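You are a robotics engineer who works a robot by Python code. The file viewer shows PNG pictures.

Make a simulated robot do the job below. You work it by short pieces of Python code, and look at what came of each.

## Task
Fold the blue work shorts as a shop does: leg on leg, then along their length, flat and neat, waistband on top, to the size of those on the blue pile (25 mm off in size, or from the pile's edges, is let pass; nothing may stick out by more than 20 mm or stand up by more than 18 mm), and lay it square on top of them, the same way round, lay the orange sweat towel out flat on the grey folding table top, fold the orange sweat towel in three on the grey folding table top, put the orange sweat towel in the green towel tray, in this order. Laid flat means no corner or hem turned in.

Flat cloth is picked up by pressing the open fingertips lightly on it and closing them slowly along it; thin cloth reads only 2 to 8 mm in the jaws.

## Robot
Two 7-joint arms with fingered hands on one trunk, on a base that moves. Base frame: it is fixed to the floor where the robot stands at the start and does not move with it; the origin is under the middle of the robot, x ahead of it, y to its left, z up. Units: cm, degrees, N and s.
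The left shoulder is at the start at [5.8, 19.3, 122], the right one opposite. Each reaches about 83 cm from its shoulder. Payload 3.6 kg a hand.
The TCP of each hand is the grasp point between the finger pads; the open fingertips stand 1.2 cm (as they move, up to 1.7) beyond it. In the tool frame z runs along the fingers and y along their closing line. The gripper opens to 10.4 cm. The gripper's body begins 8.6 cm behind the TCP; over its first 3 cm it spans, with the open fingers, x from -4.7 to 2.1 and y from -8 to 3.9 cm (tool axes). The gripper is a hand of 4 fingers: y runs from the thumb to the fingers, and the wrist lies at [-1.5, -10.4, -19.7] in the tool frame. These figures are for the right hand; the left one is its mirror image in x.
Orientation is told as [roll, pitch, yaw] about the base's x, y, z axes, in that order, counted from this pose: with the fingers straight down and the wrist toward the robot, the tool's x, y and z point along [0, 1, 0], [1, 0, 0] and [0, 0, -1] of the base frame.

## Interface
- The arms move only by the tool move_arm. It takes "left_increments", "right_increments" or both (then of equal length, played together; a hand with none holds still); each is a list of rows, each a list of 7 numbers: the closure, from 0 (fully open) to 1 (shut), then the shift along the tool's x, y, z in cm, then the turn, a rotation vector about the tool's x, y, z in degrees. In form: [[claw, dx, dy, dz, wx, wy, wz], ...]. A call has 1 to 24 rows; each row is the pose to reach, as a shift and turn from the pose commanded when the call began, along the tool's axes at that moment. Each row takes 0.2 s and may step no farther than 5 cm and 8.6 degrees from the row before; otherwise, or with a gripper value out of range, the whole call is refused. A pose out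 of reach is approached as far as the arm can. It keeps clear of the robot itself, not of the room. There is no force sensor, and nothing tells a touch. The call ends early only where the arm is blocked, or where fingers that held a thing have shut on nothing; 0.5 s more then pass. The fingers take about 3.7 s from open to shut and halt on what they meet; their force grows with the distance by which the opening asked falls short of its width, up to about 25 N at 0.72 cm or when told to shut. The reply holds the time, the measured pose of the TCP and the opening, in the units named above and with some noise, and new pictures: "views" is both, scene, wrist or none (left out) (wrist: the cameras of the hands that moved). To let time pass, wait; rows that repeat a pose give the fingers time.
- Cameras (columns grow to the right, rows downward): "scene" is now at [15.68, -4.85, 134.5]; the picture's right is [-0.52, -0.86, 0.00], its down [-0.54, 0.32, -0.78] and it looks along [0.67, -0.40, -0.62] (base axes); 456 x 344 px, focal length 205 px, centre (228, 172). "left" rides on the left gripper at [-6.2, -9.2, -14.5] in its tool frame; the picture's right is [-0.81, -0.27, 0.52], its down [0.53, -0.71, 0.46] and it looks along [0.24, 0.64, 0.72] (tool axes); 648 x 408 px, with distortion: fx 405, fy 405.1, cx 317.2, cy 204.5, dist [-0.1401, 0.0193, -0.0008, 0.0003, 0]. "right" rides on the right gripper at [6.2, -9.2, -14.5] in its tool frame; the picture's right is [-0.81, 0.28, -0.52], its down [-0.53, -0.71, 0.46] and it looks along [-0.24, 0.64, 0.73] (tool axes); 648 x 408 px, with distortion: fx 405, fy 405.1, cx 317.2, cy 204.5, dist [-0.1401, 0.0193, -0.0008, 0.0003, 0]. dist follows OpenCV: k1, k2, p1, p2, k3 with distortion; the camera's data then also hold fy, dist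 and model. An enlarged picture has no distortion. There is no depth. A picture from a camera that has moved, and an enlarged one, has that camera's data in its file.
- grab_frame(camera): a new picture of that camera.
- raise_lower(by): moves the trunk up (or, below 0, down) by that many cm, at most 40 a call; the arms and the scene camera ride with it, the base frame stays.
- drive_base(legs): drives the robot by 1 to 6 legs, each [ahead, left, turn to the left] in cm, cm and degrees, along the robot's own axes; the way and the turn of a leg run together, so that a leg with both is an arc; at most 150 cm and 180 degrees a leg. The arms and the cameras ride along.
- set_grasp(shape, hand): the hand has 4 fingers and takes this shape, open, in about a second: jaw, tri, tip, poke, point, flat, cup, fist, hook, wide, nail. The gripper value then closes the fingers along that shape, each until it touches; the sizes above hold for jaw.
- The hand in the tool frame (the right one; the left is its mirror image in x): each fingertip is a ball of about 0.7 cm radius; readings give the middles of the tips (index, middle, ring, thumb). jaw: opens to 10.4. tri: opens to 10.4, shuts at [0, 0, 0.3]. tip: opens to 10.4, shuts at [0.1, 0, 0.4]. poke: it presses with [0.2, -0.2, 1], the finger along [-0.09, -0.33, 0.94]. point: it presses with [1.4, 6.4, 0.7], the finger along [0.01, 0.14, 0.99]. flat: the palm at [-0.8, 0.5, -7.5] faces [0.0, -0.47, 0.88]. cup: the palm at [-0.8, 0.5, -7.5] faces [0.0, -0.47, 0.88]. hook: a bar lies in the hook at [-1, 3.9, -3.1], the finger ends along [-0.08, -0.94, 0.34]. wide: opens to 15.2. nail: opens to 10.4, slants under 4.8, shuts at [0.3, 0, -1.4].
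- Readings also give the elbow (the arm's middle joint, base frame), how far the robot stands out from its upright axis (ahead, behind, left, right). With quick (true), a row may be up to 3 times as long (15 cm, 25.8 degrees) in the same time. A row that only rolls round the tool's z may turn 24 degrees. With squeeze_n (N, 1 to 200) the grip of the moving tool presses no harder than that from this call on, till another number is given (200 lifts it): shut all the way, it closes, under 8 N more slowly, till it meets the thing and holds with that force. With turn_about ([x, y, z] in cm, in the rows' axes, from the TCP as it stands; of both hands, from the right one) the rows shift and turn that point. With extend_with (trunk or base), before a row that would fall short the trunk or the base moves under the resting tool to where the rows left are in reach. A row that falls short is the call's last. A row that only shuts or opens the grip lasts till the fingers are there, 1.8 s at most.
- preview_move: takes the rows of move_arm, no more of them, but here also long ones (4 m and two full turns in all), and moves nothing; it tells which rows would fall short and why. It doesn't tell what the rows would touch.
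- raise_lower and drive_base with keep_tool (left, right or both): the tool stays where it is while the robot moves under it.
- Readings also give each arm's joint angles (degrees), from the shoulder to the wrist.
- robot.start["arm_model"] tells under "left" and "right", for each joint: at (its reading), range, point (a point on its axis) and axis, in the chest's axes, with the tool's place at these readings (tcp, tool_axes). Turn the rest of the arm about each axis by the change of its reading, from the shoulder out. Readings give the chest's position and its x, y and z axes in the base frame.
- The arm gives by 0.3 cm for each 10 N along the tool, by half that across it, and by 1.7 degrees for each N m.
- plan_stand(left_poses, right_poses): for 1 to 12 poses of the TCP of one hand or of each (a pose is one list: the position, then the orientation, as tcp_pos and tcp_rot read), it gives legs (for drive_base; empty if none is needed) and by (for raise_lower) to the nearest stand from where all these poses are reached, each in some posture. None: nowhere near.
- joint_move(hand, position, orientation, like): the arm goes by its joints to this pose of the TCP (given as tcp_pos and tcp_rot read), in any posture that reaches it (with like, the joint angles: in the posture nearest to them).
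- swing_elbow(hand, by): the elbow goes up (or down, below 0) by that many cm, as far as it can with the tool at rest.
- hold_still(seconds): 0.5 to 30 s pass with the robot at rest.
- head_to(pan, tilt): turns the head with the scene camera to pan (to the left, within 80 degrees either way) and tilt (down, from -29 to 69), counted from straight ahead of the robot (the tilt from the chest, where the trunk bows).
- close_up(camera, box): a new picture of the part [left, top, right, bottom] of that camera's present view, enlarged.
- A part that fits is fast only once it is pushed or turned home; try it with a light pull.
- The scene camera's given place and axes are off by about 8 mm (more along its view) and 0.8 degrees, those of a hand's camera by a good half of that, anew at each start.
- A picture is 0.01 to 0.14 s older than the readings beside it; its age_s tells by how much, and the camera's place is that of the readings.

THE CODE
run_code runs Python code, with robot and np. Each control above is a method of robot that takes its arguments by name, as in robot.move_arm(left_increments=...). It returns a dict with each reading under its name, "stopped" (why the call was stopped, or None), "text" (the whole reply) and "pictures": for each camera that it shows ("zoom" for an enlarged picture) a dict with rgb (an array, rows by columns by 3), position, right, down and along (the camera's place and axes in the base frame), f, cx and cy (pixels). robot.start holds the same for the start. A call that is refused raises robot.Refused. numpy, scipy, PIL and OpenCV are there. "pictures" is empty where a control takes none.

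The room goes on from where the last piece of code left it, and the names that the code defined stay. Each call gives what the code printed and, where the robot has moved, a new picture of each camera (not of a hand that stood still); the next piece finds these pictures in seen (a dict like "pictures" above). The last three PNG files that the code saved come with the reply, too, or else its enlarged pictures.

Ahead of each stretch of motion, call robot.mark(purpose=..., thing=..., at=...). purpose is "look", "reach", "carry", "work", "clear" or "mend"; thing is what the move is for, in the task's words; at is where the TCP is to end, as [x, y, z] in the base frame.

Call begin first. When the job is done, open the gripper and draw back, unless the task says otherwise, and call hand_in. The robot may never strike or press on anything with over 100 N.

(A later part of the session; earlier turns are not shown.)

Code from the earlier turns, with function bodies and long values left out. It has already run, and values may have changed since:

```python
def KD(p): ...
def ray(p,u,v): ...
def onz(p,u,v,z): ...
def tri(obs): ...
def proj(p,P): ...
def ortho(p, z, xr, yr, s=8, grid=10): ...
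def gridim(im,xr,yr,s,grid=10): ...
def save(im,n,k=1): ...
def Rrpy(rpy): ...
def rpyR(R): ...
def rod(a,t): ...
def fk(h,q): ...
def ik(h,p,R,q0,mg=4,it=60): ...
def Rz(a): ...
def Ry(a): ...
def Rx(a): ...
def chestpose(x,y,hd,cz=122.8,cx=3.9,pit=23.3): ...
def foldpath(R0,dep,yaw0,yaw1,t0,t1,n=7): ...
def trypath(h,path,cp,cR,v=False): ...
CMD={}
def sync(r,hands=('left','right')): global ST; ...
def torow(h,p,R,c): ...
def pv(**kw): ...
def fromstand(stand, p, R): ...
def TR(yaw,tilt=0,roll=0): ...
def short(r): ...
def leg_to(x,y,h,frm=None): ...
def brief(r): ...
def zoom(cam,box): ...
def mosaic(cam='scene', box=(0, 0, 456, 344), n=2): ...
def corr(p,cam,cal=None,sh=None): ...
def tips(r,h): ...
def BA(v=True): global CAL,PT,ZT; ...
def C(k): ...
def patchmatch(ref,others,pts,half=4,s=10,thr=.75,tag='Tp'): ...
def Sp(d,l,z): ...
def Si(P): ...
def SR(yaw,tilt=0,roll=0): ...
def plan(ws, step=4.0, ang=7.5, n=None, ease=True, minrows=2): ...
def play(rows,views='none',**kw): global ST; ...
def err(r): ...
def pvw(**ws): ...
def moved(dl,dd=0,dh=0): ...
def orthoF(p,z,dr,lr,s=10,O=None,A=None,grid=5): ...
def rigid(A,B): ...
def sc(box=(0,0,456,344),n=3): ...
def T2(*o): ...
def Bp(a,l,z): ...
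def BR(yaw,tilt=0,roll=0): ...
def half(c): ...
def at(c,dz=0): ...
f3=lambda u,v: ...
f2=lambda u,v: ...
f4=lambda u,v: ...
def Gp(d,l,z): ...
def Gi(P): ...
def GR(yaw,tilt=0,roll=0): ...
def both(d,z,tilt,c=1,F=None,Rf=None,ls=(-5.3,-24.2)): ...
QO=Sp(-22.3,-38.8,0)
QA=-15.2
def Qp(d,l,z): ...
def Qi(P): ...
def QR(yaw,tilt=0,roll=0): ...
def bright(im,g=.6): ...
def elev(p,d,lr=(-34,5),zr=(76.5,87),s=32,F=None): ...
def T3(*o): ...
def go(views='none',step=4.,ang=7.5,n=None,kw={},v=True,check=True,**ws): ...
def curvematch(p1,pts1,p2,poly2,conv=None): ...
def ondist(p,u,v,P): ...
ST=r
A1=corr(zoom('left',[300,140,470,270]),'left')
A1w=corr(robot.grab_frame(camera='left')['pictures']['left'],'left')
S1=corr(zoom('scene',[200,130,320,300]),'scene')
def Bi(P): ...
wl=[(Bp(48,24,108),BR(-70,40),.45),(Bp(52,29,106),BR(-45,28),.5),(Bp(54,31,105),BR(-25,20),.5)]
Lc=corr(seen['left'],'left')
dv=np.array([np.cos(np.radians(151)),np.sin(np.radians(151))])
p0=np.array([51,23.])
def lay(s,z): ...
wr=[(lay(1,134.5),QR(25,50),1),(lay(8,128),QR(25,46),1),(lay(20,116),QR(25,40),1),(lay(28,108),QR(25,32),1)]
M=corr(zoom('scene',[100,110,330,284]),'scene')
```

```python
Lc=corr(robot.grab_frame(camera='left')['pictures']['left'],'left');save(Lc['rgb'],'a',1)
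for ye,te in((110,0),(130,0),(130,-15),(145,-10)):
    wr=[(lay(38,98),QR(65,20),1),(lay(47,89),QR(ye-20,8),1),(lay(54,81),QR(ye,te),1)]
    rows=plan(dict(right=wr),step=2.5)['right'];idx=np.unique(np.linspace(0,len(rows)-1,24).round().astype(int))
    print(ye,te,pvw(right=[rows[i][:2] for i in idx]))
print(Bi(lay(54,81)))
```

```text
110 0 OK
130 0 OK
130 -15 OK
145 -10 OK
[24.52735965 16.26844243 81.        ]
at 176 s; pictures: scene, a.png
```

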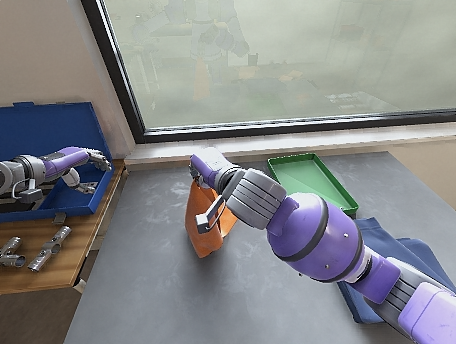

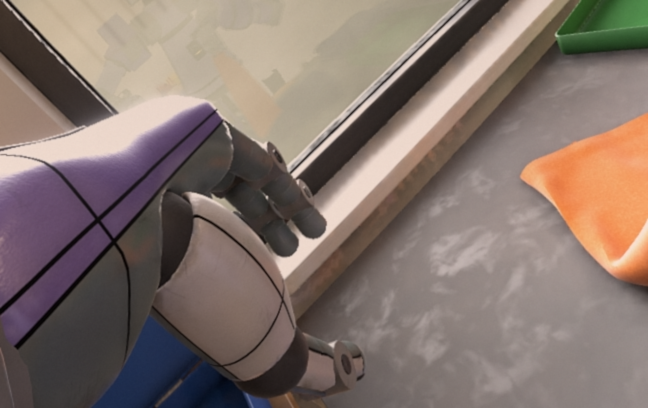

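```python
wr=[(lay(38,98),QR(65,20),1),(lay(47,89),QR(110,8),1),(lay(54,82),QR(130,0),1)]
r=go(right=wr,step=2.2,ang=6,views='both')
r=robot.head_to(pan=5,tilt=58);ST=r
M=sc((76,57,380,287),2);save(bright(M['rgb'],.8),'a',1)
```

```text
t 180.8 stop None base [38.22, 7.55, -15.2] chest [37.86, 8.15, 130.13] 11.2
  left [98.46, 23.37, 105.02] [0.0, -20.0, -40.2] gap 5.21 q [45.9, 65.1, -35.9, 97.4, 75.1, -37.1, -6.0] elb [62.01, 50.1, 119.0]
  right [66.24, 16.9, 81.94] [0.0, -0.1, 114.7] gap 0.01 q [60.9, 3.2, -92.6, 77.8, 84.4, -57.2, -63.4] elb [57.9, -16.1, 109.4]
  ! right joints allow a turn about the tool's z of: [110.0, -60.0]
   left err [0.   0.06 0.02] rot [0. 0. 0.] gap 5.21 tipz [105.77 105.82 106.22 103.6 ] [[-0.55, 3.33, 0.41], [1.15, 3.38, 0.38], [2.84, 3.44, -0.02], [0.02, -3.4, 0.27]]
   right err [ 0.09  0.07 -0.06] rot [ 0.1  0.  -0.1] gap 0.01 tipz [81.46 81.73 81.93 81.82] [[0.68, 0.95, 0.48], [-1.03, 0.55, 0.21], [-2.69, 0.16, 0.01], [0.34, -0.2, 0.12]]
at 182 s; pictures: scene, right, a.png
```

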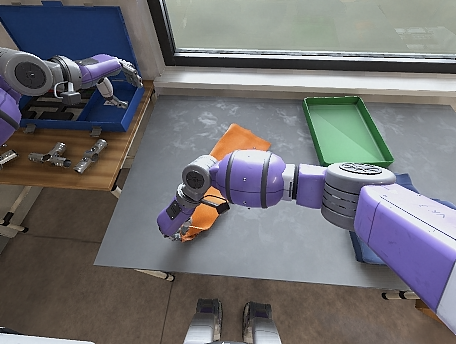

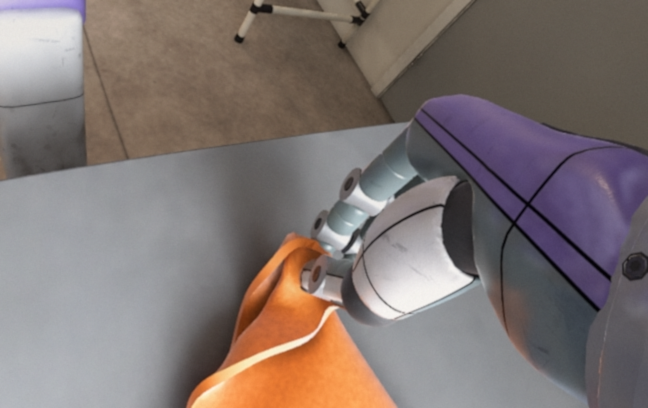

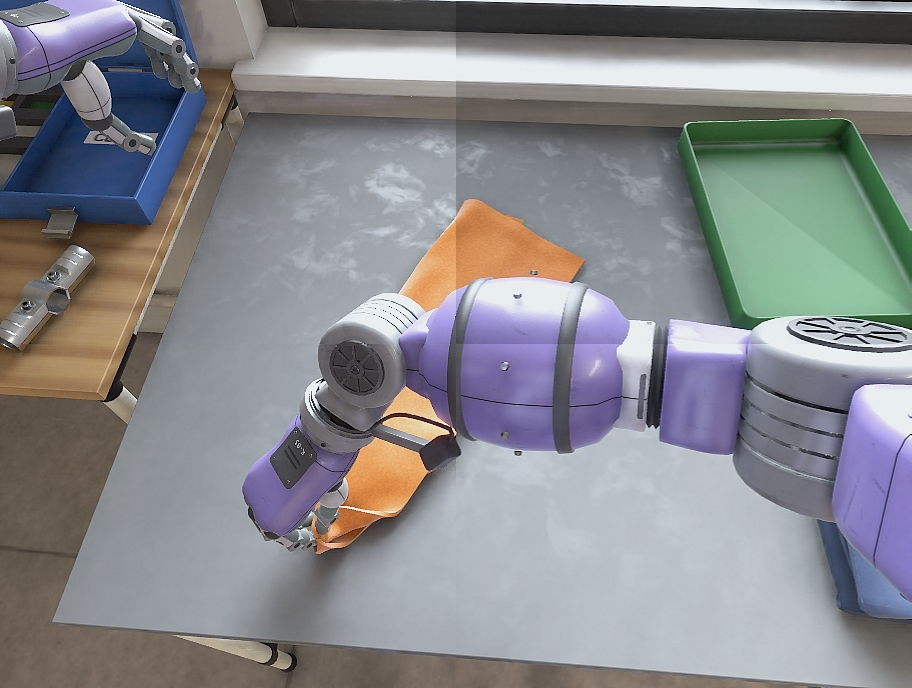

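```python
robot.mark(purpose='clear',thing='orange sweat towel',at=Bp(48,-24,102).round(1).tolist())
r=go(right=[(lay(54.3,81),QR(130,0),.92),(lay(54.8,81),QR(130,0),.62),(lay(54.5,88),QR(125,0),.58),(Bp(36,-4,97),QR(75,5),.58),(Bp(48,-24,102),QR(25,12),.58)],step=3.2,views='both')
M=sc((114,72,342,301),2) if 0 else sc((95,72,399,301),2);save(bright(M['rgb'],.8),'a',1)
save(orthoF(M,79,(-8,62),(5,70),s=14,O=QO,A=QA),'o1')
```

```text
t 189.1 stop None base [38.21, 7.56, -15.2] chest [37.82, 8.16, 130.15] 11.1
  left [98.45, 23.38, 105.02] [0.0, -20.0, -40.2] gap 5.21 q [45.8, 65.1, -35.9, 97.4, 75.1, -37.1, -6.1] elb [62.01, 50.1, 119.0]
  right [78.27, -28.14, 101.99] [-0.2, -12.2, 9.7] gap 4.33 q [62.4, 71.3, -64.7, 113.2, 55.4, -37.3, 25.4] elb [37.3, -41.4, 122.9]
  ! right joints allow a turn about the tool's z of: [150.0, -180.0]
   left err [-0.01  0.07  0.02] rot [0. 0. 0.] gap 5.21 tipz [105.77 105.82 106.22 103.6 ] [[-0.55, 3.33, 0.41], [1.15, 3.38, 0.38], [2.84, 3.44, -0.02], [0.02, -3.4, 0.27]]
   right err [ 0.02  0.06 -0.01] rot [-0.2 -0.2 -0.1] gap 4.33 tipz [102.2  102.18 102.62 101.08] [[0.63, 2.89, 0.41], [-1.06, 2.94, 0.44], [-2.81, 2.95, 0.0], [0.05, -3.04, 0.27]]
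at 189 s; pictures: scene, right, a.png, o1.png
```

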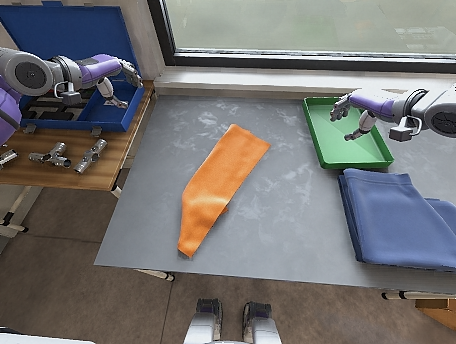

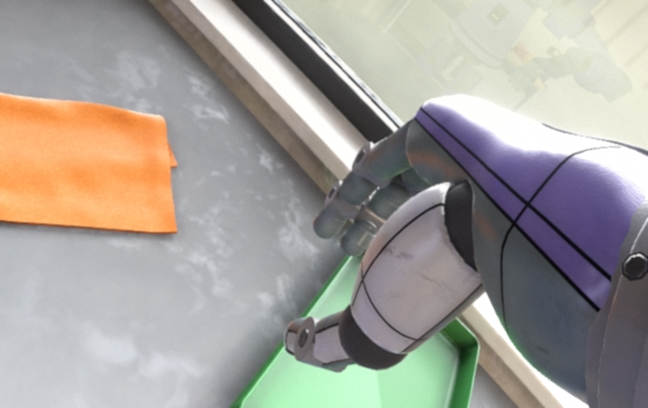

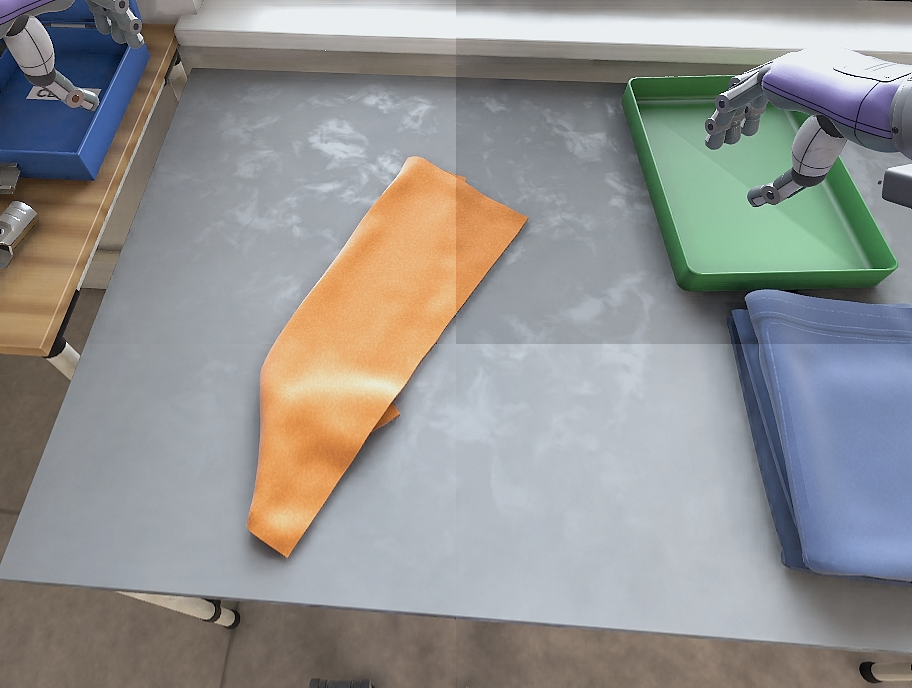

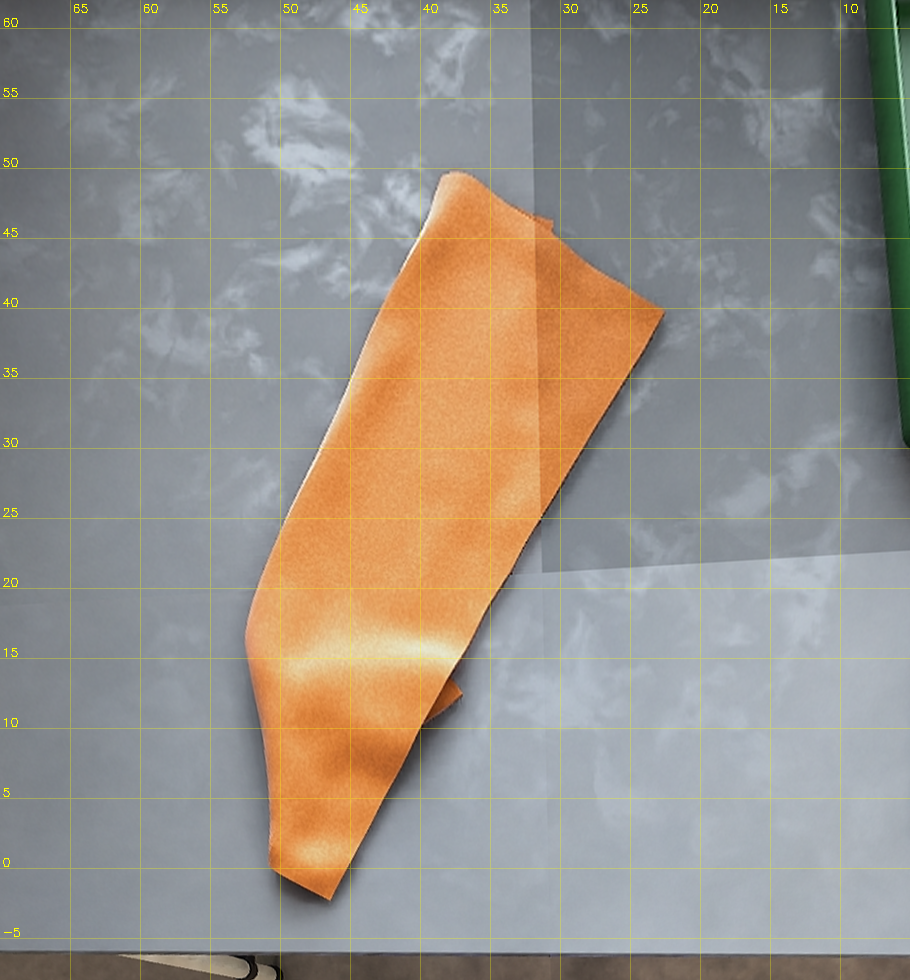

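```python
a=corr(zoom('scene',[160,205,236,262]),'scene');b=corr(zoom('scene',[215,115,291,172]),'scene')
save(np.hstack([a['rgb'],b['rgb']]),'a',1.4)
Rc=corr(robot.grab_frame(camera='right')['pictures']['right'],'right')
print('C',T3((M,527,217),(Rc,177,232)))
TB=np.array([-2.2,46.4]);TC=np.array([39.7,22.6]);e=(TC-TB)/np.linalg.norm(TC-TB);nrm=np.array([-e[1],e[0]]);ya=np.degrees(np.arctan2(nrm[1],nrm[0]));print(e,nrm,ya)
robot.mark(purpose='reach',thing='orange sweat towel',at=Qp(*TC,79.5).round(1).tolist())
r=robot.raise_lower(by=-11);sync(r);brief(r)
gB=TB+2.6*e+.9*nrm;gC=TC-2.2*e+.9*nrm
for l0,hd in((12,30),(6,38),(0,45)):
    st=Qp(-21,l0,0);B=(st[0],st[1],QA+hd)
    def fb(a_,l_,z,yaw,t): return Bp(a_,l_,z),BR(yaw,t)
    wl=[fromstand(B,Qp(*gB,z),QR(ya,3)) for z in(87,79.3,90)]+[fb(46,22,112,0,8),fb(40,22,108,0,0),fb(62,22,81,0,-15)]
    wr=[fromstand(B,Qp(*gC,z),QR(ya,3)) for z in(87,79.3,90)]+[fb(46,-22,112,0,8),fb(40,-22,108,0,0),fb(62,-22,81,0,-15)]
    print(l0,hd,pv(left=wl,right=wr)['text'][:700])
```

```text
C (array([40.4, 22.4, 78.1]), [0.1, 0.1])
[ 0.86951732 -0.49390244] [0.49390244 0.86951732] 60.40259786129732
t 191.0 stop None base [38.22, 7.55, -15.2] chest [42.9, 6.78, 118.47] 27.5
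  left [98.41, 23.44, 94.07] [0.2, -19.8, -40.2] gap 5.21 q [42.9, 70.1, -17.2, 109.6, 72.2, -38.7, -0.9] elb [62.8, 51.4, 107.3]
  right [78.3, -28.09, 91.15] [0.0, -12.2, 9.6] gap 4.33 q [49.1, 74.7, -33.0, 124.8, 53.2, -43.2, 25.4] elb [37.4, -42.4, 109.3]
12 30 left hand would fall short: row 1, 2, 3, 4, 5, 6 (row 1: joint 4 at its end (1 is at the shoulder); short by 7.5 cm and 18.0 degrees; another posture of the arm reaches the last pose; with extend_with the robot looks for a place from which the rows are in reach)
left fingertips at the last pose, as now bent (base frame): [[106.7, 11.0, 79.8], [107.1, 12.6, 79.7], [107.8, 14.2, 80.1], [100.6, 13.3, 81.6]]
right fingertips at the last pose, as now bent (base frame): [[95.0, -30.1, 79.7], [94.6, -31.7, 79.7], [94.2, -33.4, 80.1], [89.4, -29.2, 81.3]]
6 38 every row is in reach
left fingertips at the last pose, as now bent (base frame): [[106.7, 11.0, 79.8], [107.1, 12.6, 79.7], [107.8, 14.2, 80.1], [100.6, 13.3, 81.6]]
right fingertips at the last pose, as now bent (base frame): [[95.0, -30.1, 79.7], [94.6, -31.7, 79.7], [94.2, -33.4, 80.1], [89.4, -29.2, 81.3]]
0 45 every row is in reach
left fingertips at the last pose, as now bent (base frame): [[106.7, 11.0, 79.8], [107.1, 12.6, 79.7], [107.8, 14.2, 80.1], [100.6, 13.3, 81.6]]
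right fingertips at the last pose, as now bent (base frame): [[95.0, -30.1, 79.7], [94.6, -31.7, 79.7], [94.2, -33.4, 80.1], [89.4, -29.2, 81.3]]
at 191 s; pictures: scene, right, left, a.png
```

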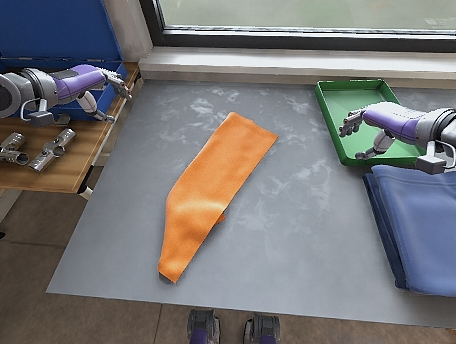

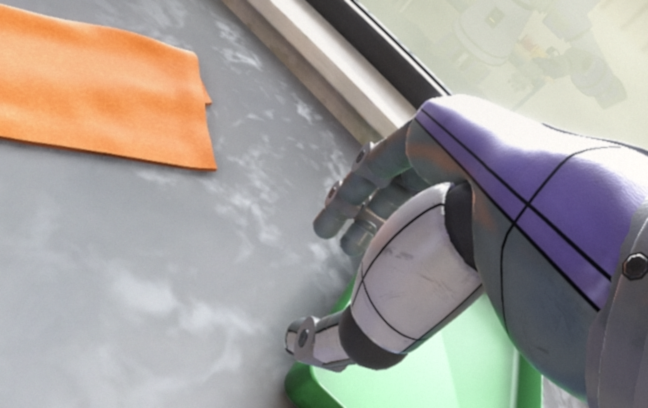

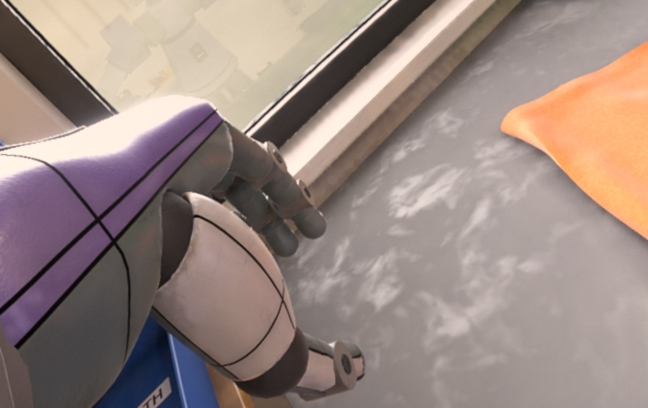

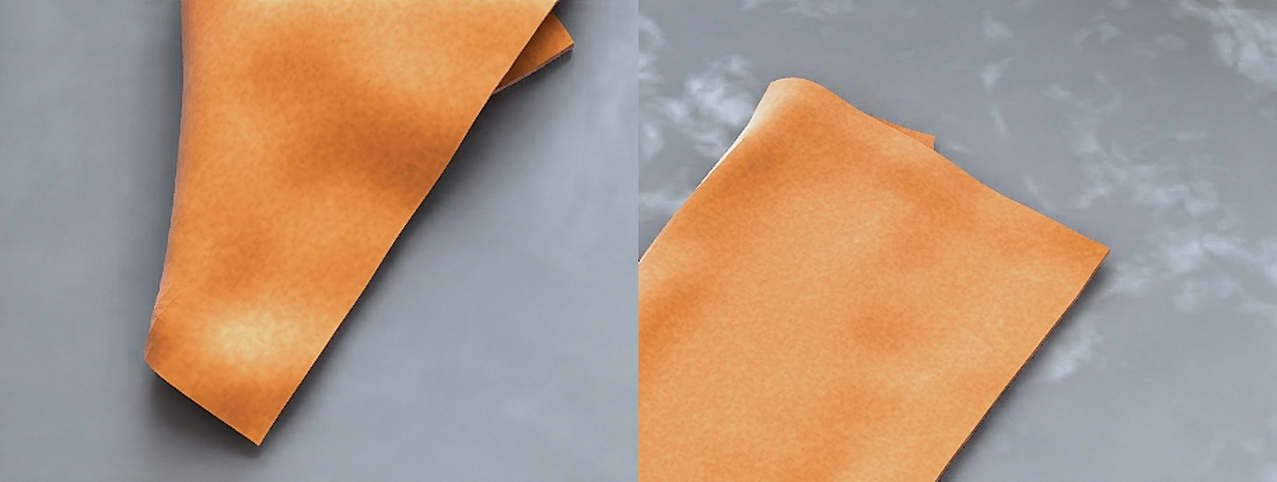

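```python
st=Qp(-21,3,0);B=(st[0],st[1],QA+42)
r=robot.drive_base(legs=[leg_to(*B)]);sync(r);brief(r)
TC=np.array([40.2,22.5]);gB=TB+2.8*e+.7*nrm;gC=TC-2.4*e+1.0*nrm
r=go(left=[(Qp(*gB,84),QR(ya,3),.6)],right=[(Qp(*gC,84),QR(ya,3),.6)],step=3,views='both')
M=sc((76,86,380,315),2);save(bright(M['rgb'],.8),'a',1)
```

```text
t 194.3 stop None base [30.08, -20.64, 26.7] chest [34.63, -18.34, 118.48] 27.5
  left [64.84, 31.15, 93.97] [0.1, -19.9, 1.7] gap 5.21 q [42.9, 70.0, -17.3, 109.5, 72.2, -38.5, -1.1] elb [19.6, 28.1, 107.2]
  right [84.3, -20.65, 90.99] [0.0, -12.1, 51.6] gap 4.33 q [49.0, 74.6, -33.2, 124.6, 53.2, -43.0, 25.3] elb [63.4, -58.7, 109.29]
t 196.4 stop None base [30.08, -20.67, 26.7] chest [34.63, -18.41, 118.48] 27.5
  left [62.18, 14.16, 84.04] [-0.2, -3.2, 45.3] gap 4.29 q [42.0, 33.7, -35.3, 131.3, 1.9, -100.1, 60.4] elb [28.5, 17.9, 92.1]
  right [93.31, -16.09, 83.99] [-0.1, -3.0, 45.3] gap 4.2 q [65.5, 49.3, -41.8, 94.9, 50.5, -56.9, 13.6] elb [68.4, -48.0, 101.69]
  ! left joints allow a turn about the tool's z of: [260.0, -20.0]
  ! right joints allow a turn about the tool's z of: [100.0, -100.0]
   left err [ 0.04 -0.08  0.04] rot [ 0.  -0.3  0.1] gap 4.29 tipz [83.78 83.79 84.23 83.63] [[-0.67, 2.79, 0.42], [1.08, 2.8, 0.4], [2.68, 2.98, -0.03], [0.09, -2.89, 0.25]]
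   right err [-0.01 -0.02 -0.01] rot [-0.1 -0.1  0.1] gap 4.2 tipz [83.75 83.71 84.21 83.56] [[0.65, 2.83, 0.39], [-1.07, 2.74, 0.43], [-2.81, 2.73, -0.07], [0.07, -2.84, 0.28]]
at 196 s; pictures: scene, right, left, a.png
```

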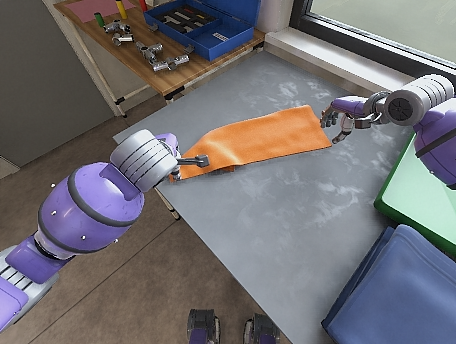

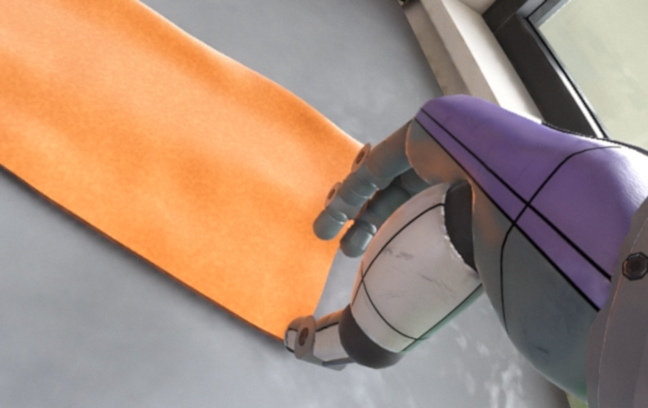

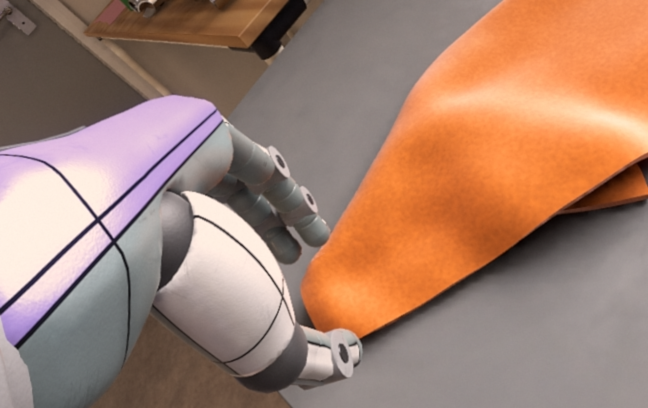

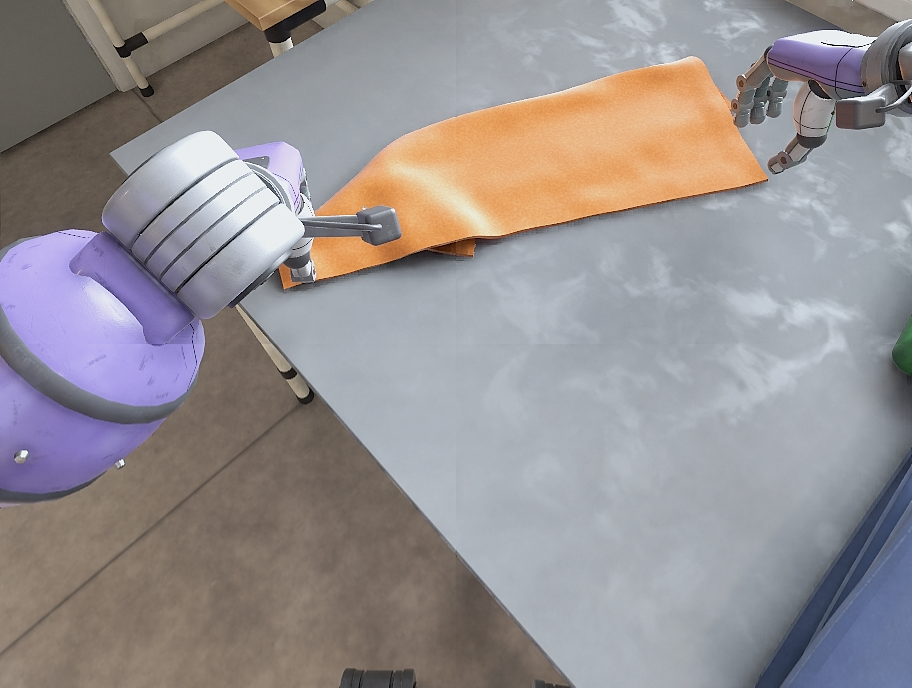

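```python
Lc=corr(seen['left'],'left');Rc=corr(seen['right'],'right')
def edgeinfo(p,uv,z): q=Qi(onz(p,*uv,z))[:2]-TB;return round(q@e,1),round(q@nrm,1)
print('B edge',[edgeinfo(Lc,uv,78.6) for uv in((365,337),(420,308),(312,322),(302,295))],edgeinfo(M,(285,290),78.6),'C',[edgeinfo(Rc,uv,78.4) for uv in((280,337),(240,316),(317,312),(338,250))],edgeinfo(M,(767,180),78.4))
print('grips',(gB-TB)@e,(gB-TB)@nrm,(gC-TB)@e,(gC-TB)@nrm)
```

```text
B edge [(np.float64(2.2), np.float64(0.0)), (np.float64(5.4), np.float64(-0.0)), (np.float64(-0.5), np.float64(2.4)), (np.float64(-0.7), np.float64(4.3))] (np.float64(-0.0), np.float64(-0.1)) C [(np.float64(47.2), np.float64(-0.2)), (np.float64(44.6), np.float64(-0.2)), (np.float64(48.9), np.float64(2.4)), (np.float64(49.1), np.float64(7.4))] (np.float64(48.5), np.float64(0.1))
grips 2.7999999999999985 0.7000000000000011 46.27180292698893 1.1599994885976173
at 196 s; pictures: none, as the robot has not moved
```

```python
gB=TB+2.4*e+.7*nrm;gC=gC-.2*nrm
Rg=QR(ya,4)
r=go(left=[(Qp(*gB,79.2),Rg,.6)],right=[(Qp(*gC,79.2),Rg,.6)],step=1.6,v=False);err(r)
cs=np.r_[np.linspace(.635,1,12),1]
r=play({'left':[(Qp(*gB,79.2),Rg,c) for c in cs],'right':[(Qp(*gC,79.2),Rg,c) for c in cs]},views='both');err(r)
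c=zoom('left',[220,190,450,380]);d=zoom('right',[200,190,430,380]);save(np.hstack([c['rgb'],d['rgb']]),'a',1)
```

```text
left err [ 0.01 -0.06  0.24] rot [ 0.1 -0.4  0.1] gap 4.32 tipz [79.23 79.25 79.68 78.97] [[-0.67, 2.79, 0.42], [1.08, 2.8, 0.4], [2.68, 2.98, -0.03], [0.09, -2.89, 0.25]]
   right err [-0.05 -0.02  0.19] rot [0.2 0.1 0.1] gap 4.2 tipz [79.21 79.15 79.65 78.9 ] [[0.65, 2.83, 0.39], [-1.07, 2.74, 0.43], [-2.81, 2.73, -0.07], [0.01, -2.81, 0.29]]
   left err [0.03 0.   0.4 ] rot [ 0.1 -0.4  0.2] gap 0.79 tipz [79.34 79.36 79.68 79.6 ] [[-0.65, 1.44, 0.37], [1.1, 1.11, 0.32], [2.68, 0.71, -0.03], [-0.21, -0.16, -0.01]]
   right err [ 0.   -0.06  0.17] rot [0.2 0.1 0. ] gap 0.63 tipz [79.11 79.12 79.25 79.4 ] [[0.74, 1.29, 0.36], [-1.1, 0.74, 0.3], [-2.66, 0.53, 0.15], [0.34, 0.04, -0.03]]
at 202 s; pictures: scene, right, left, a.png
```

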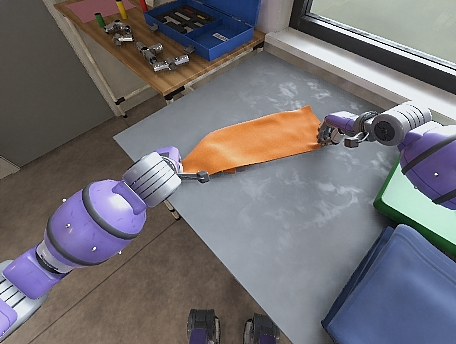

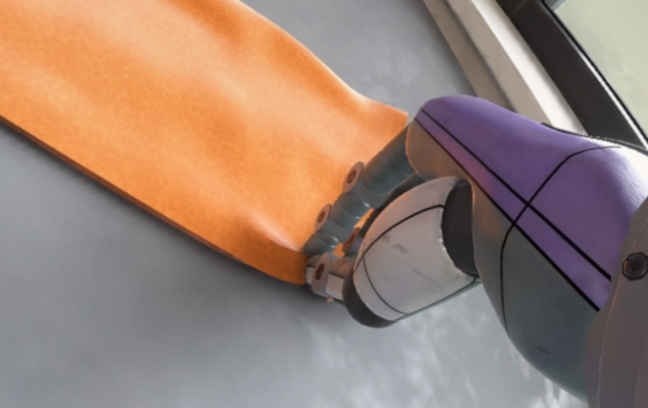

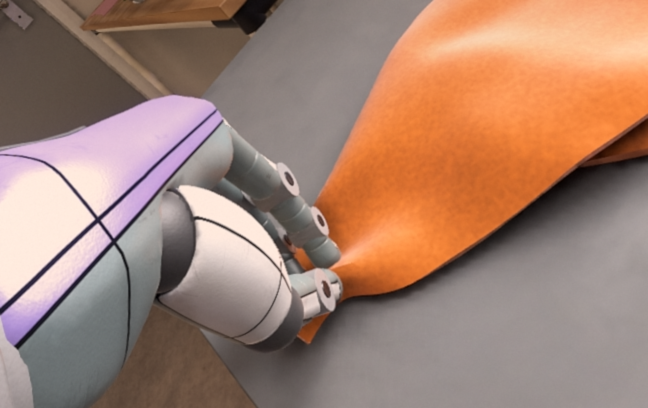

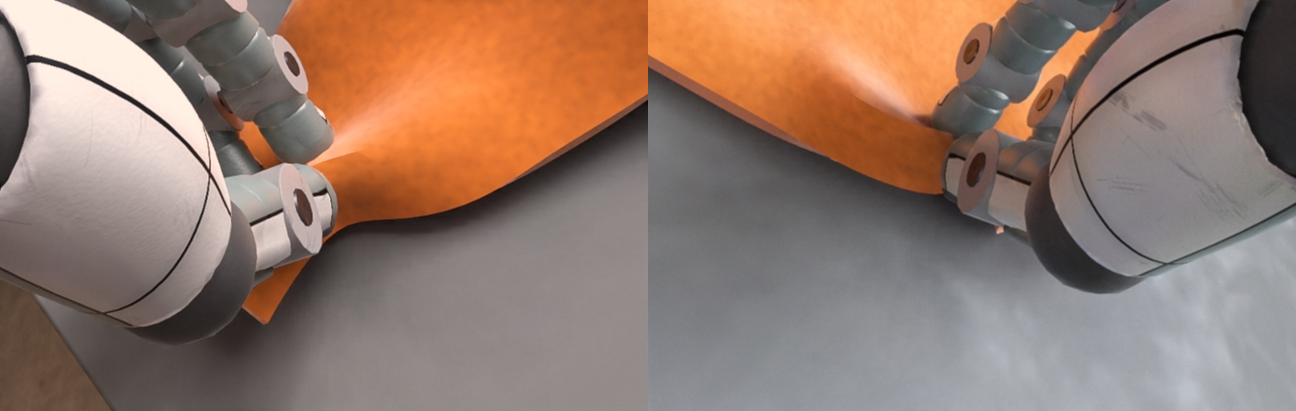

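```python
robot.mark(purpose='work',thing='orange sweat towel',at=Bp(49,-22,113).round(1).tolist())
wl=[(Qp(*gB,85),Rg,1),(Bp(43,20,100),BR(12,8),1),(Bp(49,22,113),BR(0,15),1)]
wr=[(Qp(*gC,85),Rg,1),(Bp(53,-22.9,100),BR(12,8),1),(Bp(49,-22,113),BR(0,15),1)]
print([np.linalg.norm(x[0]-y[0]).round(1) for x,y in zip(wl,wr)])
r=go(left=wl,right=wr,step=2.2,views='both')
M=corr(zoom('scene',[57,0,399,258]),'scene');save(bright(M['rgb'],.7),'a',2)
```

```text
[np.float64(43.9), np.float64(44.1), np.float64(44.0)]
Traceback (most recent call last):
  File "code87", line 6, in <module>
    r=go(left=wl,right=wr,step=2.2,views='both')
  File "code59", line 8, in go
    if s!='OK': raise RuntimeError('preview: '+s)
                ^^^^^^^^^^^^^^^^^^^^^^^^^^^^^^^^^
RuntimeError: preview: left hand would fall short: row 9, 10, 11, 12, 13, 14 (row 9: joint 4, 6 at its end (1 is at the shoulder); short by 0.8 cm and 0.0 degrees; another posture of the arm reaches the last pose; with extend_with the robot looks for a place from which the rows are in reach)
at 202 s; pictures: scene
```

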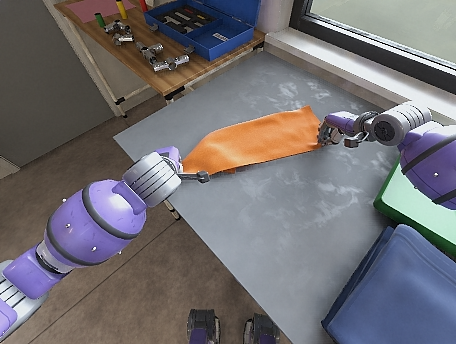

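```python
def pvseq(step=4,**ws):
    rows=plan(ws,step);N=len(next(iter(rows.values())));idx=np.unique(np.linspace(0,N-1,min(N,24)).round().astype(int))
    return pvw(**{h:[x[i] for i in idx] for h,x in rows.items()})
for ah in(44,48):
    wl=[(Qp(*(gB+1*nrm),85),QR(ya-4,4),1),(Bp(49,21.5,98),BR(2,14),1),(Bp(54,22,112),BR(-5,20),1)]
    wr=[(Qp(*(gC+.5*nrm),85),QR(ya-2,4),1),(Bp(55,-22.1,98),BR(8,14),1),(Bp(54,-22,112),BR(5,20),1)]
    print([np.linalg.norm(x[0]-y[0]).round(1) for x,y in zip(wl,wr)],pvseq(left=wl,right=wr))
    l2=[(Bp(ah,22,108),BR(-8,12),1),(Bp(ah+12,22,95),BR(-5,0),1),(Bp(ah+25,22,81),BR(0,-10),1)]
    r2=[(Bp(ah,-22,108),BR(8,12),1),(Bp(ah+12,-22,95),BR(5,0),1),(Bp(ah+25,-22,81),BR(0,-10),1)]
    print(ah,pvseq(left=wl+l2,right=wr+r2))
```

```text
[np.float64(43.9), np.float64(44.0), np.float64(44.0)] OK
44 OK
[np.float64(43.9), np.float64(44.0), np.float64(44.0)] OK
48 left hand would fall short: row 24 (row 24: the arm is stretched; short by 1.0 cm and 1.0 degrees; the last pose is in reach with the trunk moved by -5.0 cm; with extend_with the robot looks for a place from which the rows are in reach) | right hand would fall short: row 24 (row 24: the arm is stretched; short by 1.0 cm and 1.0
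at 202 s; pictures: scene
```

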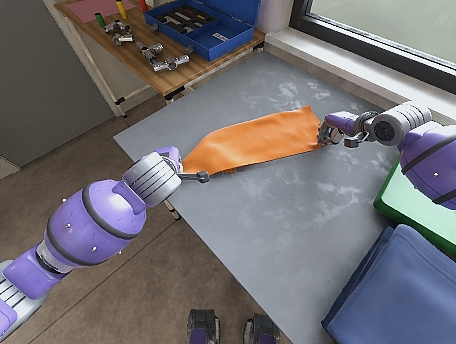

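```python
robot.mark(purpose='work',thing='orange sweat towel',at=Bp(54,-22,112).round(1).tolist())
r=go(left=wl,right=wr,step=2.2,views='both')
M=corr(zoom('scene',[57,0,399,258]),'scene');save(bright(M['rgb'],.7),'a',2)
```

```text
t 205.9 stop None base [30.08, -20.67, 26.7] chest [34.63, -18.42, 118.49] 27.5
  left [68.4, 23.15, 111.98] [0.2, -20.0, 21.8] gap 0.57 q [78.2, 43.6, -17.2, 125.8, 42.4, -97.7, 33.6] elb [35.8, 27.1, 105.0]
  right [88.17, -16.15, 112.0] [0.1, -19.9, 31.7] gap 0.12 q [84.7, 54.2, -28.6, 125.7, 48.6, -88.7, 41.8] elb [71.7, -48.7, 109.2]
  ! left joints allow a turn about the tool's z of: [210.0, -120.0]
  ! right joints allow a turn about the tool's z of: [120.0, -210.0]
   left err [-0.04 -0.1  -0.02] rot [0.2 0.1 0.2] gap 0.57 tipz [112.08 112.08 112.21 111.88] [[-0.99, 1.3, 0.36], [1.17, 0.93, 0.24], [2.7, 0.59, -0.02], [-0.44, -0.2, 0.03]]
   right err [-0.04 -0.09  0.  ] rot [0.  0.1 0. ] gap 0.12 tipz [111.91 111.95 112.02 112.1 ] [[0.18, 1.17, 0.52], [-1.14, 0.35, 0.18], [-2.71, 0.31, 0.09], [0.11, 0.24, -0.02]]
at 206 s; pictures: scene, right, left, a.png
```

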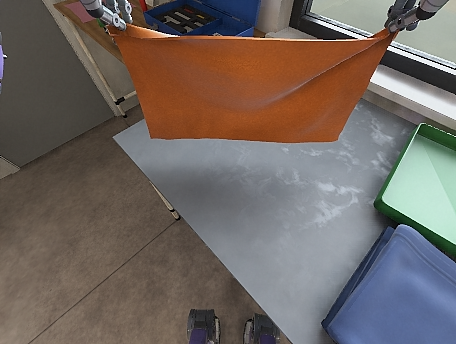

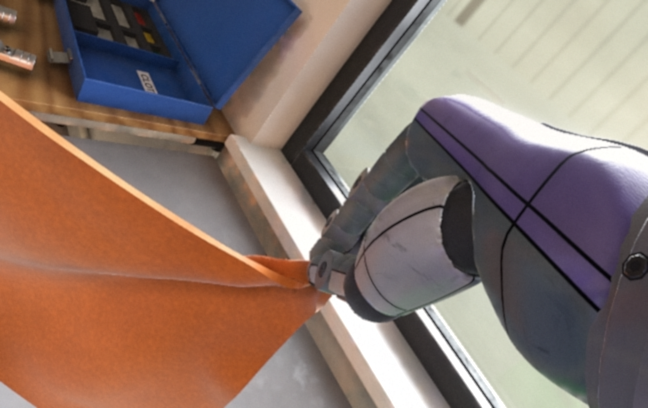

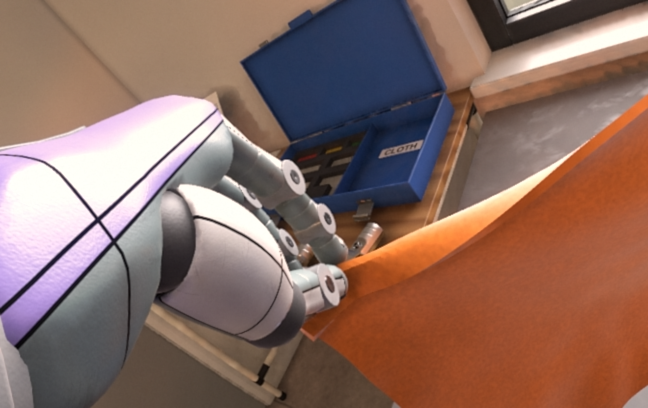

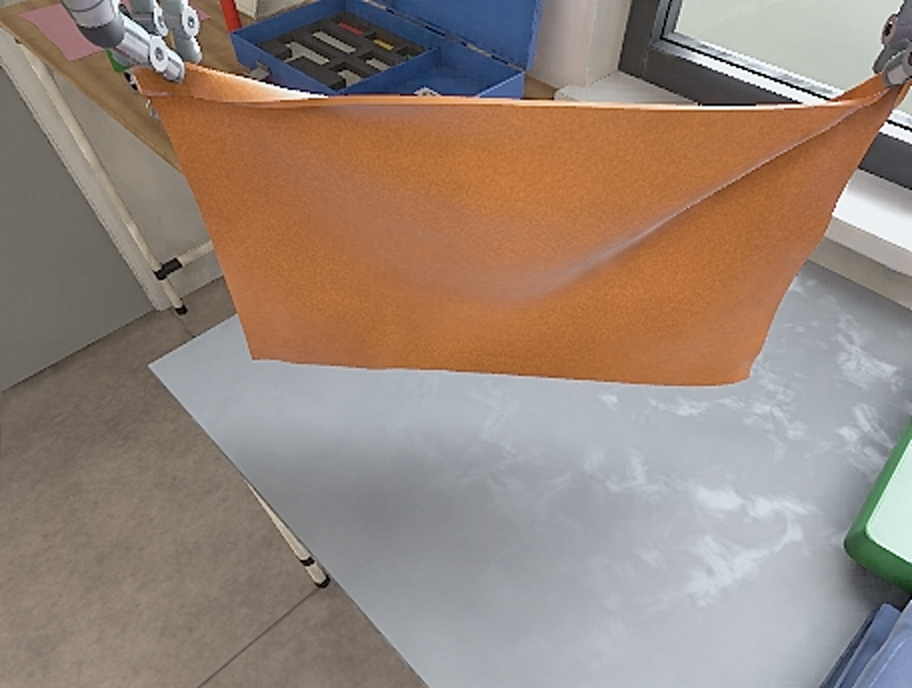

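```python
st=Qp(-22,39,0);B=(st[0],st[1],QA)
robot.mark(purpose='work',thing='orange sweat towel',at=Qp(17,17,80).round(1).tolist())
r=robot.drive_base(legs=[leg_to(*B)]);sync(r);brief(r)
def two(d,z,tilt,c=1,yaw=0,hw=22.1,l0=39): return (Qp(d,l0+hw,z),QR(-yaw,tilt),c),(Qp(d,l0-hw,z),QR(yaw,tilt),c)
W=[two(45,110,25),two(44.5,106.5,25),two(36,100,25),two(26,90,25),two(18,81.2,22)]
print(pvseq(left=[w[0] for w in W],right=[w[1] for w in W]))
r=go(left=[w[0] for w in W[:1]],right=[w[1] for w in W[:1]],step=1.6,views='both')
M=corr(zoom('scene',[57,0,399,258]),'scene');save(bright(M['rgb'],.7),'a',2)
```

```text
t 210.3 stop None base [38.86, 14.03, -15.6] chest [43.71, 12.35, 118.49] 27.5
  left [96.72, 20.38, 111.98] [0.2, -20.0, -20.4] gap 0.57 q [78.2, 43.6, -17.2, 125.8, 42.4, -97.6, 33.5] elb [75.2, 45.2, 105.0]
  right [84.85, -21.99, 112.01] [0.1, -20.0, -10.5] gap 0.14 q [84.6, 54.2, -28.6, 125.7, 48.6, -88.6, 41.8] elb [50.7, -35.0, 109.2]
OK
t 212.9 stop None base [38.87, 14.04, -15.6] chest [43.7, 12.36, 118.49] 27.5
  left [109.1, 17.5, 109.95] [0.2, -25.1, -15.3] gap 0.57 q [83.0, 34.1, -25.6, 101.1, 27.0, -79.8, 28.0] elb [77.5, 40.0, 104.7]
  right [97.48, -25.16, 110.05] [0.2, -24.9, -15.1] gap 0.14 q [88.9, 40.0, -36.5, 100.3, 32.3, -75.4, 35.3] elb [57.4, -30.9, 107.6]
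  ! left joints allow a turn about the tool's z of: [120.0, -140.0]
  ! right joints allow a turn about the tool's z of: [70.0, -120.0]
   left err [ 0.03 -0.02 -0.05] rot [ 0.1 -0.1 -0. ] gap 0.57 tipz [110.1  110.13 110.23 109.93] [[-1.09, 1.31, 0.44], [1.17, 0.93, 0.24], [2.7, 0.59, -0.02], [-0.59, -0.04, 0.0]]
   right err [ 0.   -0.03  0.05] rot [0.2 0.  0.2] gap 0.14 tipz [110.07 110.1  110.09 110.09] [[0.18, 1.17, 0.52], [-1.17, 0.5, 0.17], [-2.71, 0.31, 0.09], [0.29, 0.2, 0.05]]
at 213 s; pictures: scene, right, left, a.png
```

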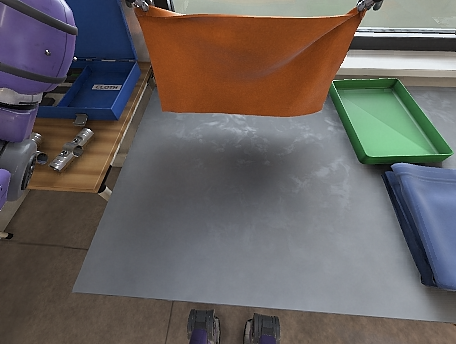

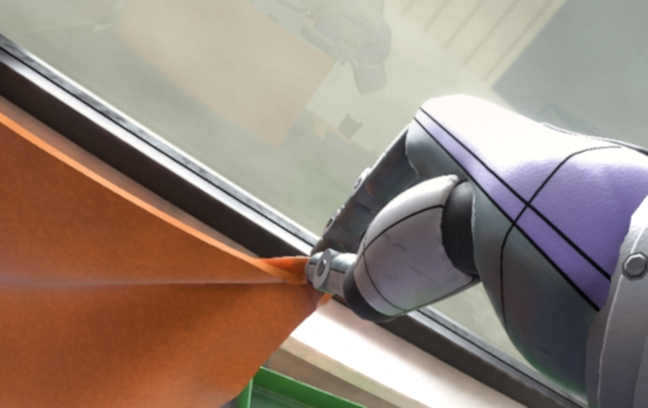

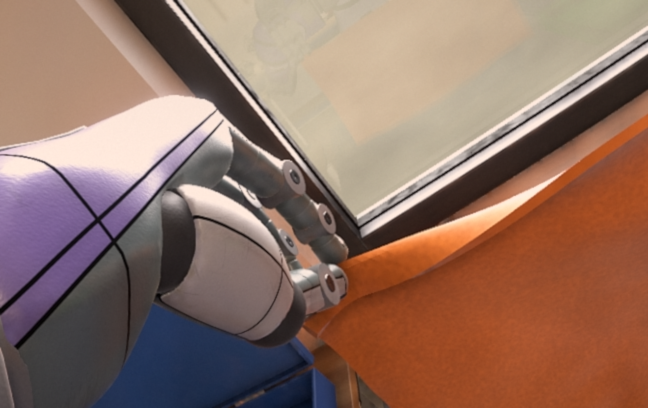

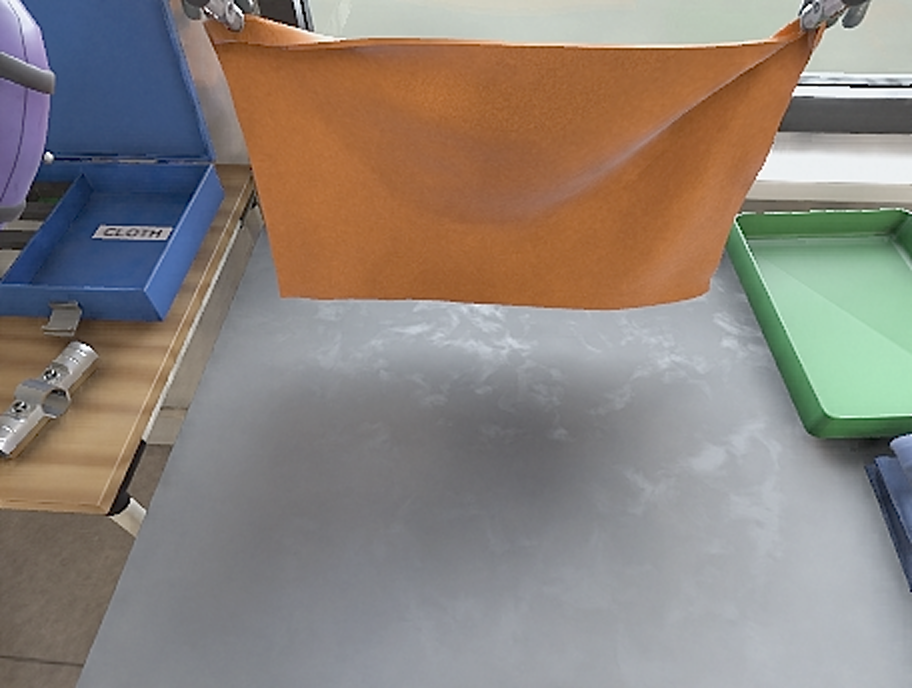

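```python
W=[two(43.5,105.3,25),two(35,99,25),two(25,89.5,24),two(16.5,80.6,20)]
r=go(left=[w[0] for w in W],right=[w[1] for w in W],step=1.8,views='both')
M=sc((76,72,380,301),2);save(bright(M['rgb'],.8),'a',1)
```

```text
t 221.9 stop None base [38.87, 14.04, -15.6] chest [43.71, 12.36, 118.47] 27.6
  left [81.57, 24.99, 80.59] [-0.1, -20.2, -15.2] gap 0.57 q [-1.4, 46.9, -13.9, 138.3, -14.3, -52.1, 56.8] elb [48.8, 54.1, 97.1]
  right [69.93, -17.62, 80.64] [-0.3, -19.9, -15.3] gap 0.15 q [16.4, 64.7, -38.4, 138.4, -21.2, -59.8, 80.1] elb [32.2, -32.9, 102.4]
  ! left joints allow a turn about the tool's z of: [50.0, -70.0]
  ! right joints allow a turn about the tool's z of: [120.0, -50.0]
   left err [ 0.01 -0.   -0.01] rot [-0.1 -0.2 -0. ] gap 0.57 tipz [80.67 80.68 80.81 80.53] [[-1.02, 1.3, 0.4], [1.17, 0.93, 0.24], [2.7, 0.59, -0.02], [-0.57, -0.19, 0.0]]
   right err [-0.05  0.04  0.04] rot [-0.2  0.2 -0.2] gap 0.15 tipz [80.55 80.66 80.67 80.66] [[0.18, 1.17, 0.52], [-1.17, 0.5, 0.17], [-2.71, 0.31, 0.09], [0.29, 0.2, 0.05]]
at 222 s; pictures: scene, right, left, a.png
```

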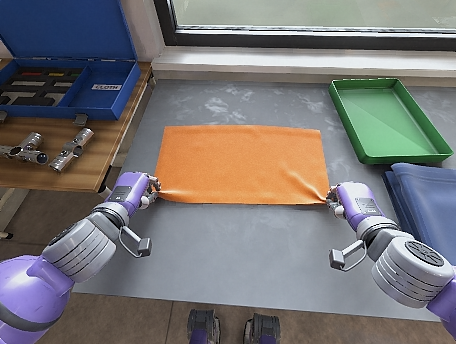

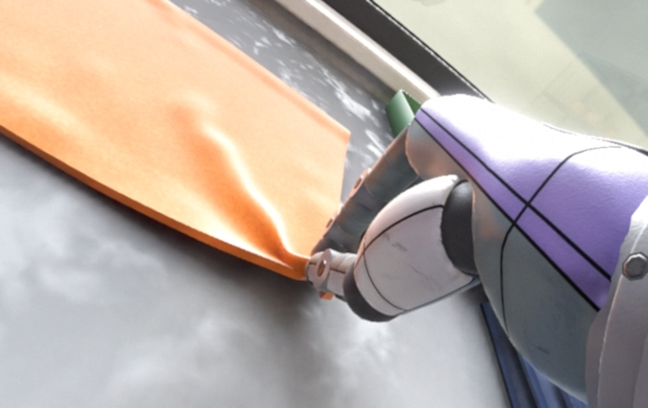

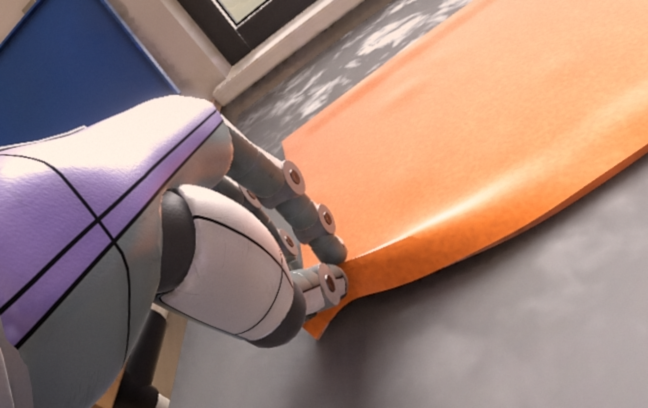

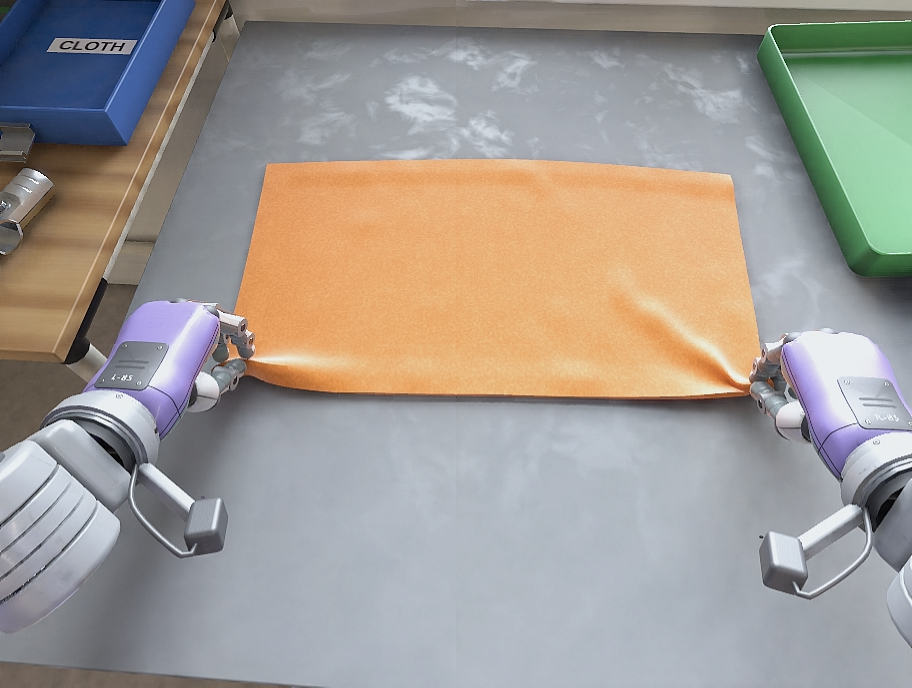

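```python
robot.mark(purpose='clear',thing='orange sweat towel',at=Qp(22,12,92).round(1).tolist())
W=[two(16.3,80.6,19,.9),two(15.8,80.9,15,.58),two(17,85,12,.55,5,23),two(21,92,8,.55,20,27)]
r=go(left=[w[0] for w in W],right=[w[1] for w in W],step=2.4,views='both')
M=sc((114,100,342,229),3) if 0 else sc((133,86,361,258),3);save(bright(M['rgb'],.9),'a',1)
save(orthoF(M,78.5,(8,50),(8,70),s=18,O=QO,A=QA),'o1')
```

```text
t 225.5 stop None base [38.87, 14.04, -15.6] chest [43.69, 12.36, 118.47] 27.5
  left [87.23, 28.53, 92.03] [0.0, -8.0, -35.1] gap 4.44 q [-3.6, 83.9, 17.0, 134.6, 52.3, -43.7, 34.8] elb [60.0, 60.1, 114.0]
  right [73.04, -23.55, 92.05] [0.1, -8.2, 4.9] gap 4.65 q [36.7, 91.2, -26.7, 134.2, 49.6, -37.8, 41.4] elb [34.4, -37.5, 117.3]
  ! left joints allow a turn about the tool's z of: [210.0, -10.0]
  ! right joints allow a turn about the tool's z of: [70.0, -10.0]
   left err [ 0.04 -0.01  0.03] rot [-0.   0.   0.1] gap 4.44 tipz [92.02 92.11 92.49 91.35] [[-0.61, 3.01, 0.43], [1.12, 3.01, 0.34], [2.69, 3.04, -0.04], [0.04, -3.17, 0.24]]
   right err [0.01 0.02 0.05] rot [ 0.1 -0.2  0.1] gap 4.65 tipz [92.12 92.06 92.36 91.28] [[0.67, 2.95, 0.36], [-1.06, 2.96, 0.41], [-2.76, 2.97, 0.11], [-0.07, -3.24, 0.31]]
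at 226 s; pictures: scene, right, left, a.png, o1.png
```

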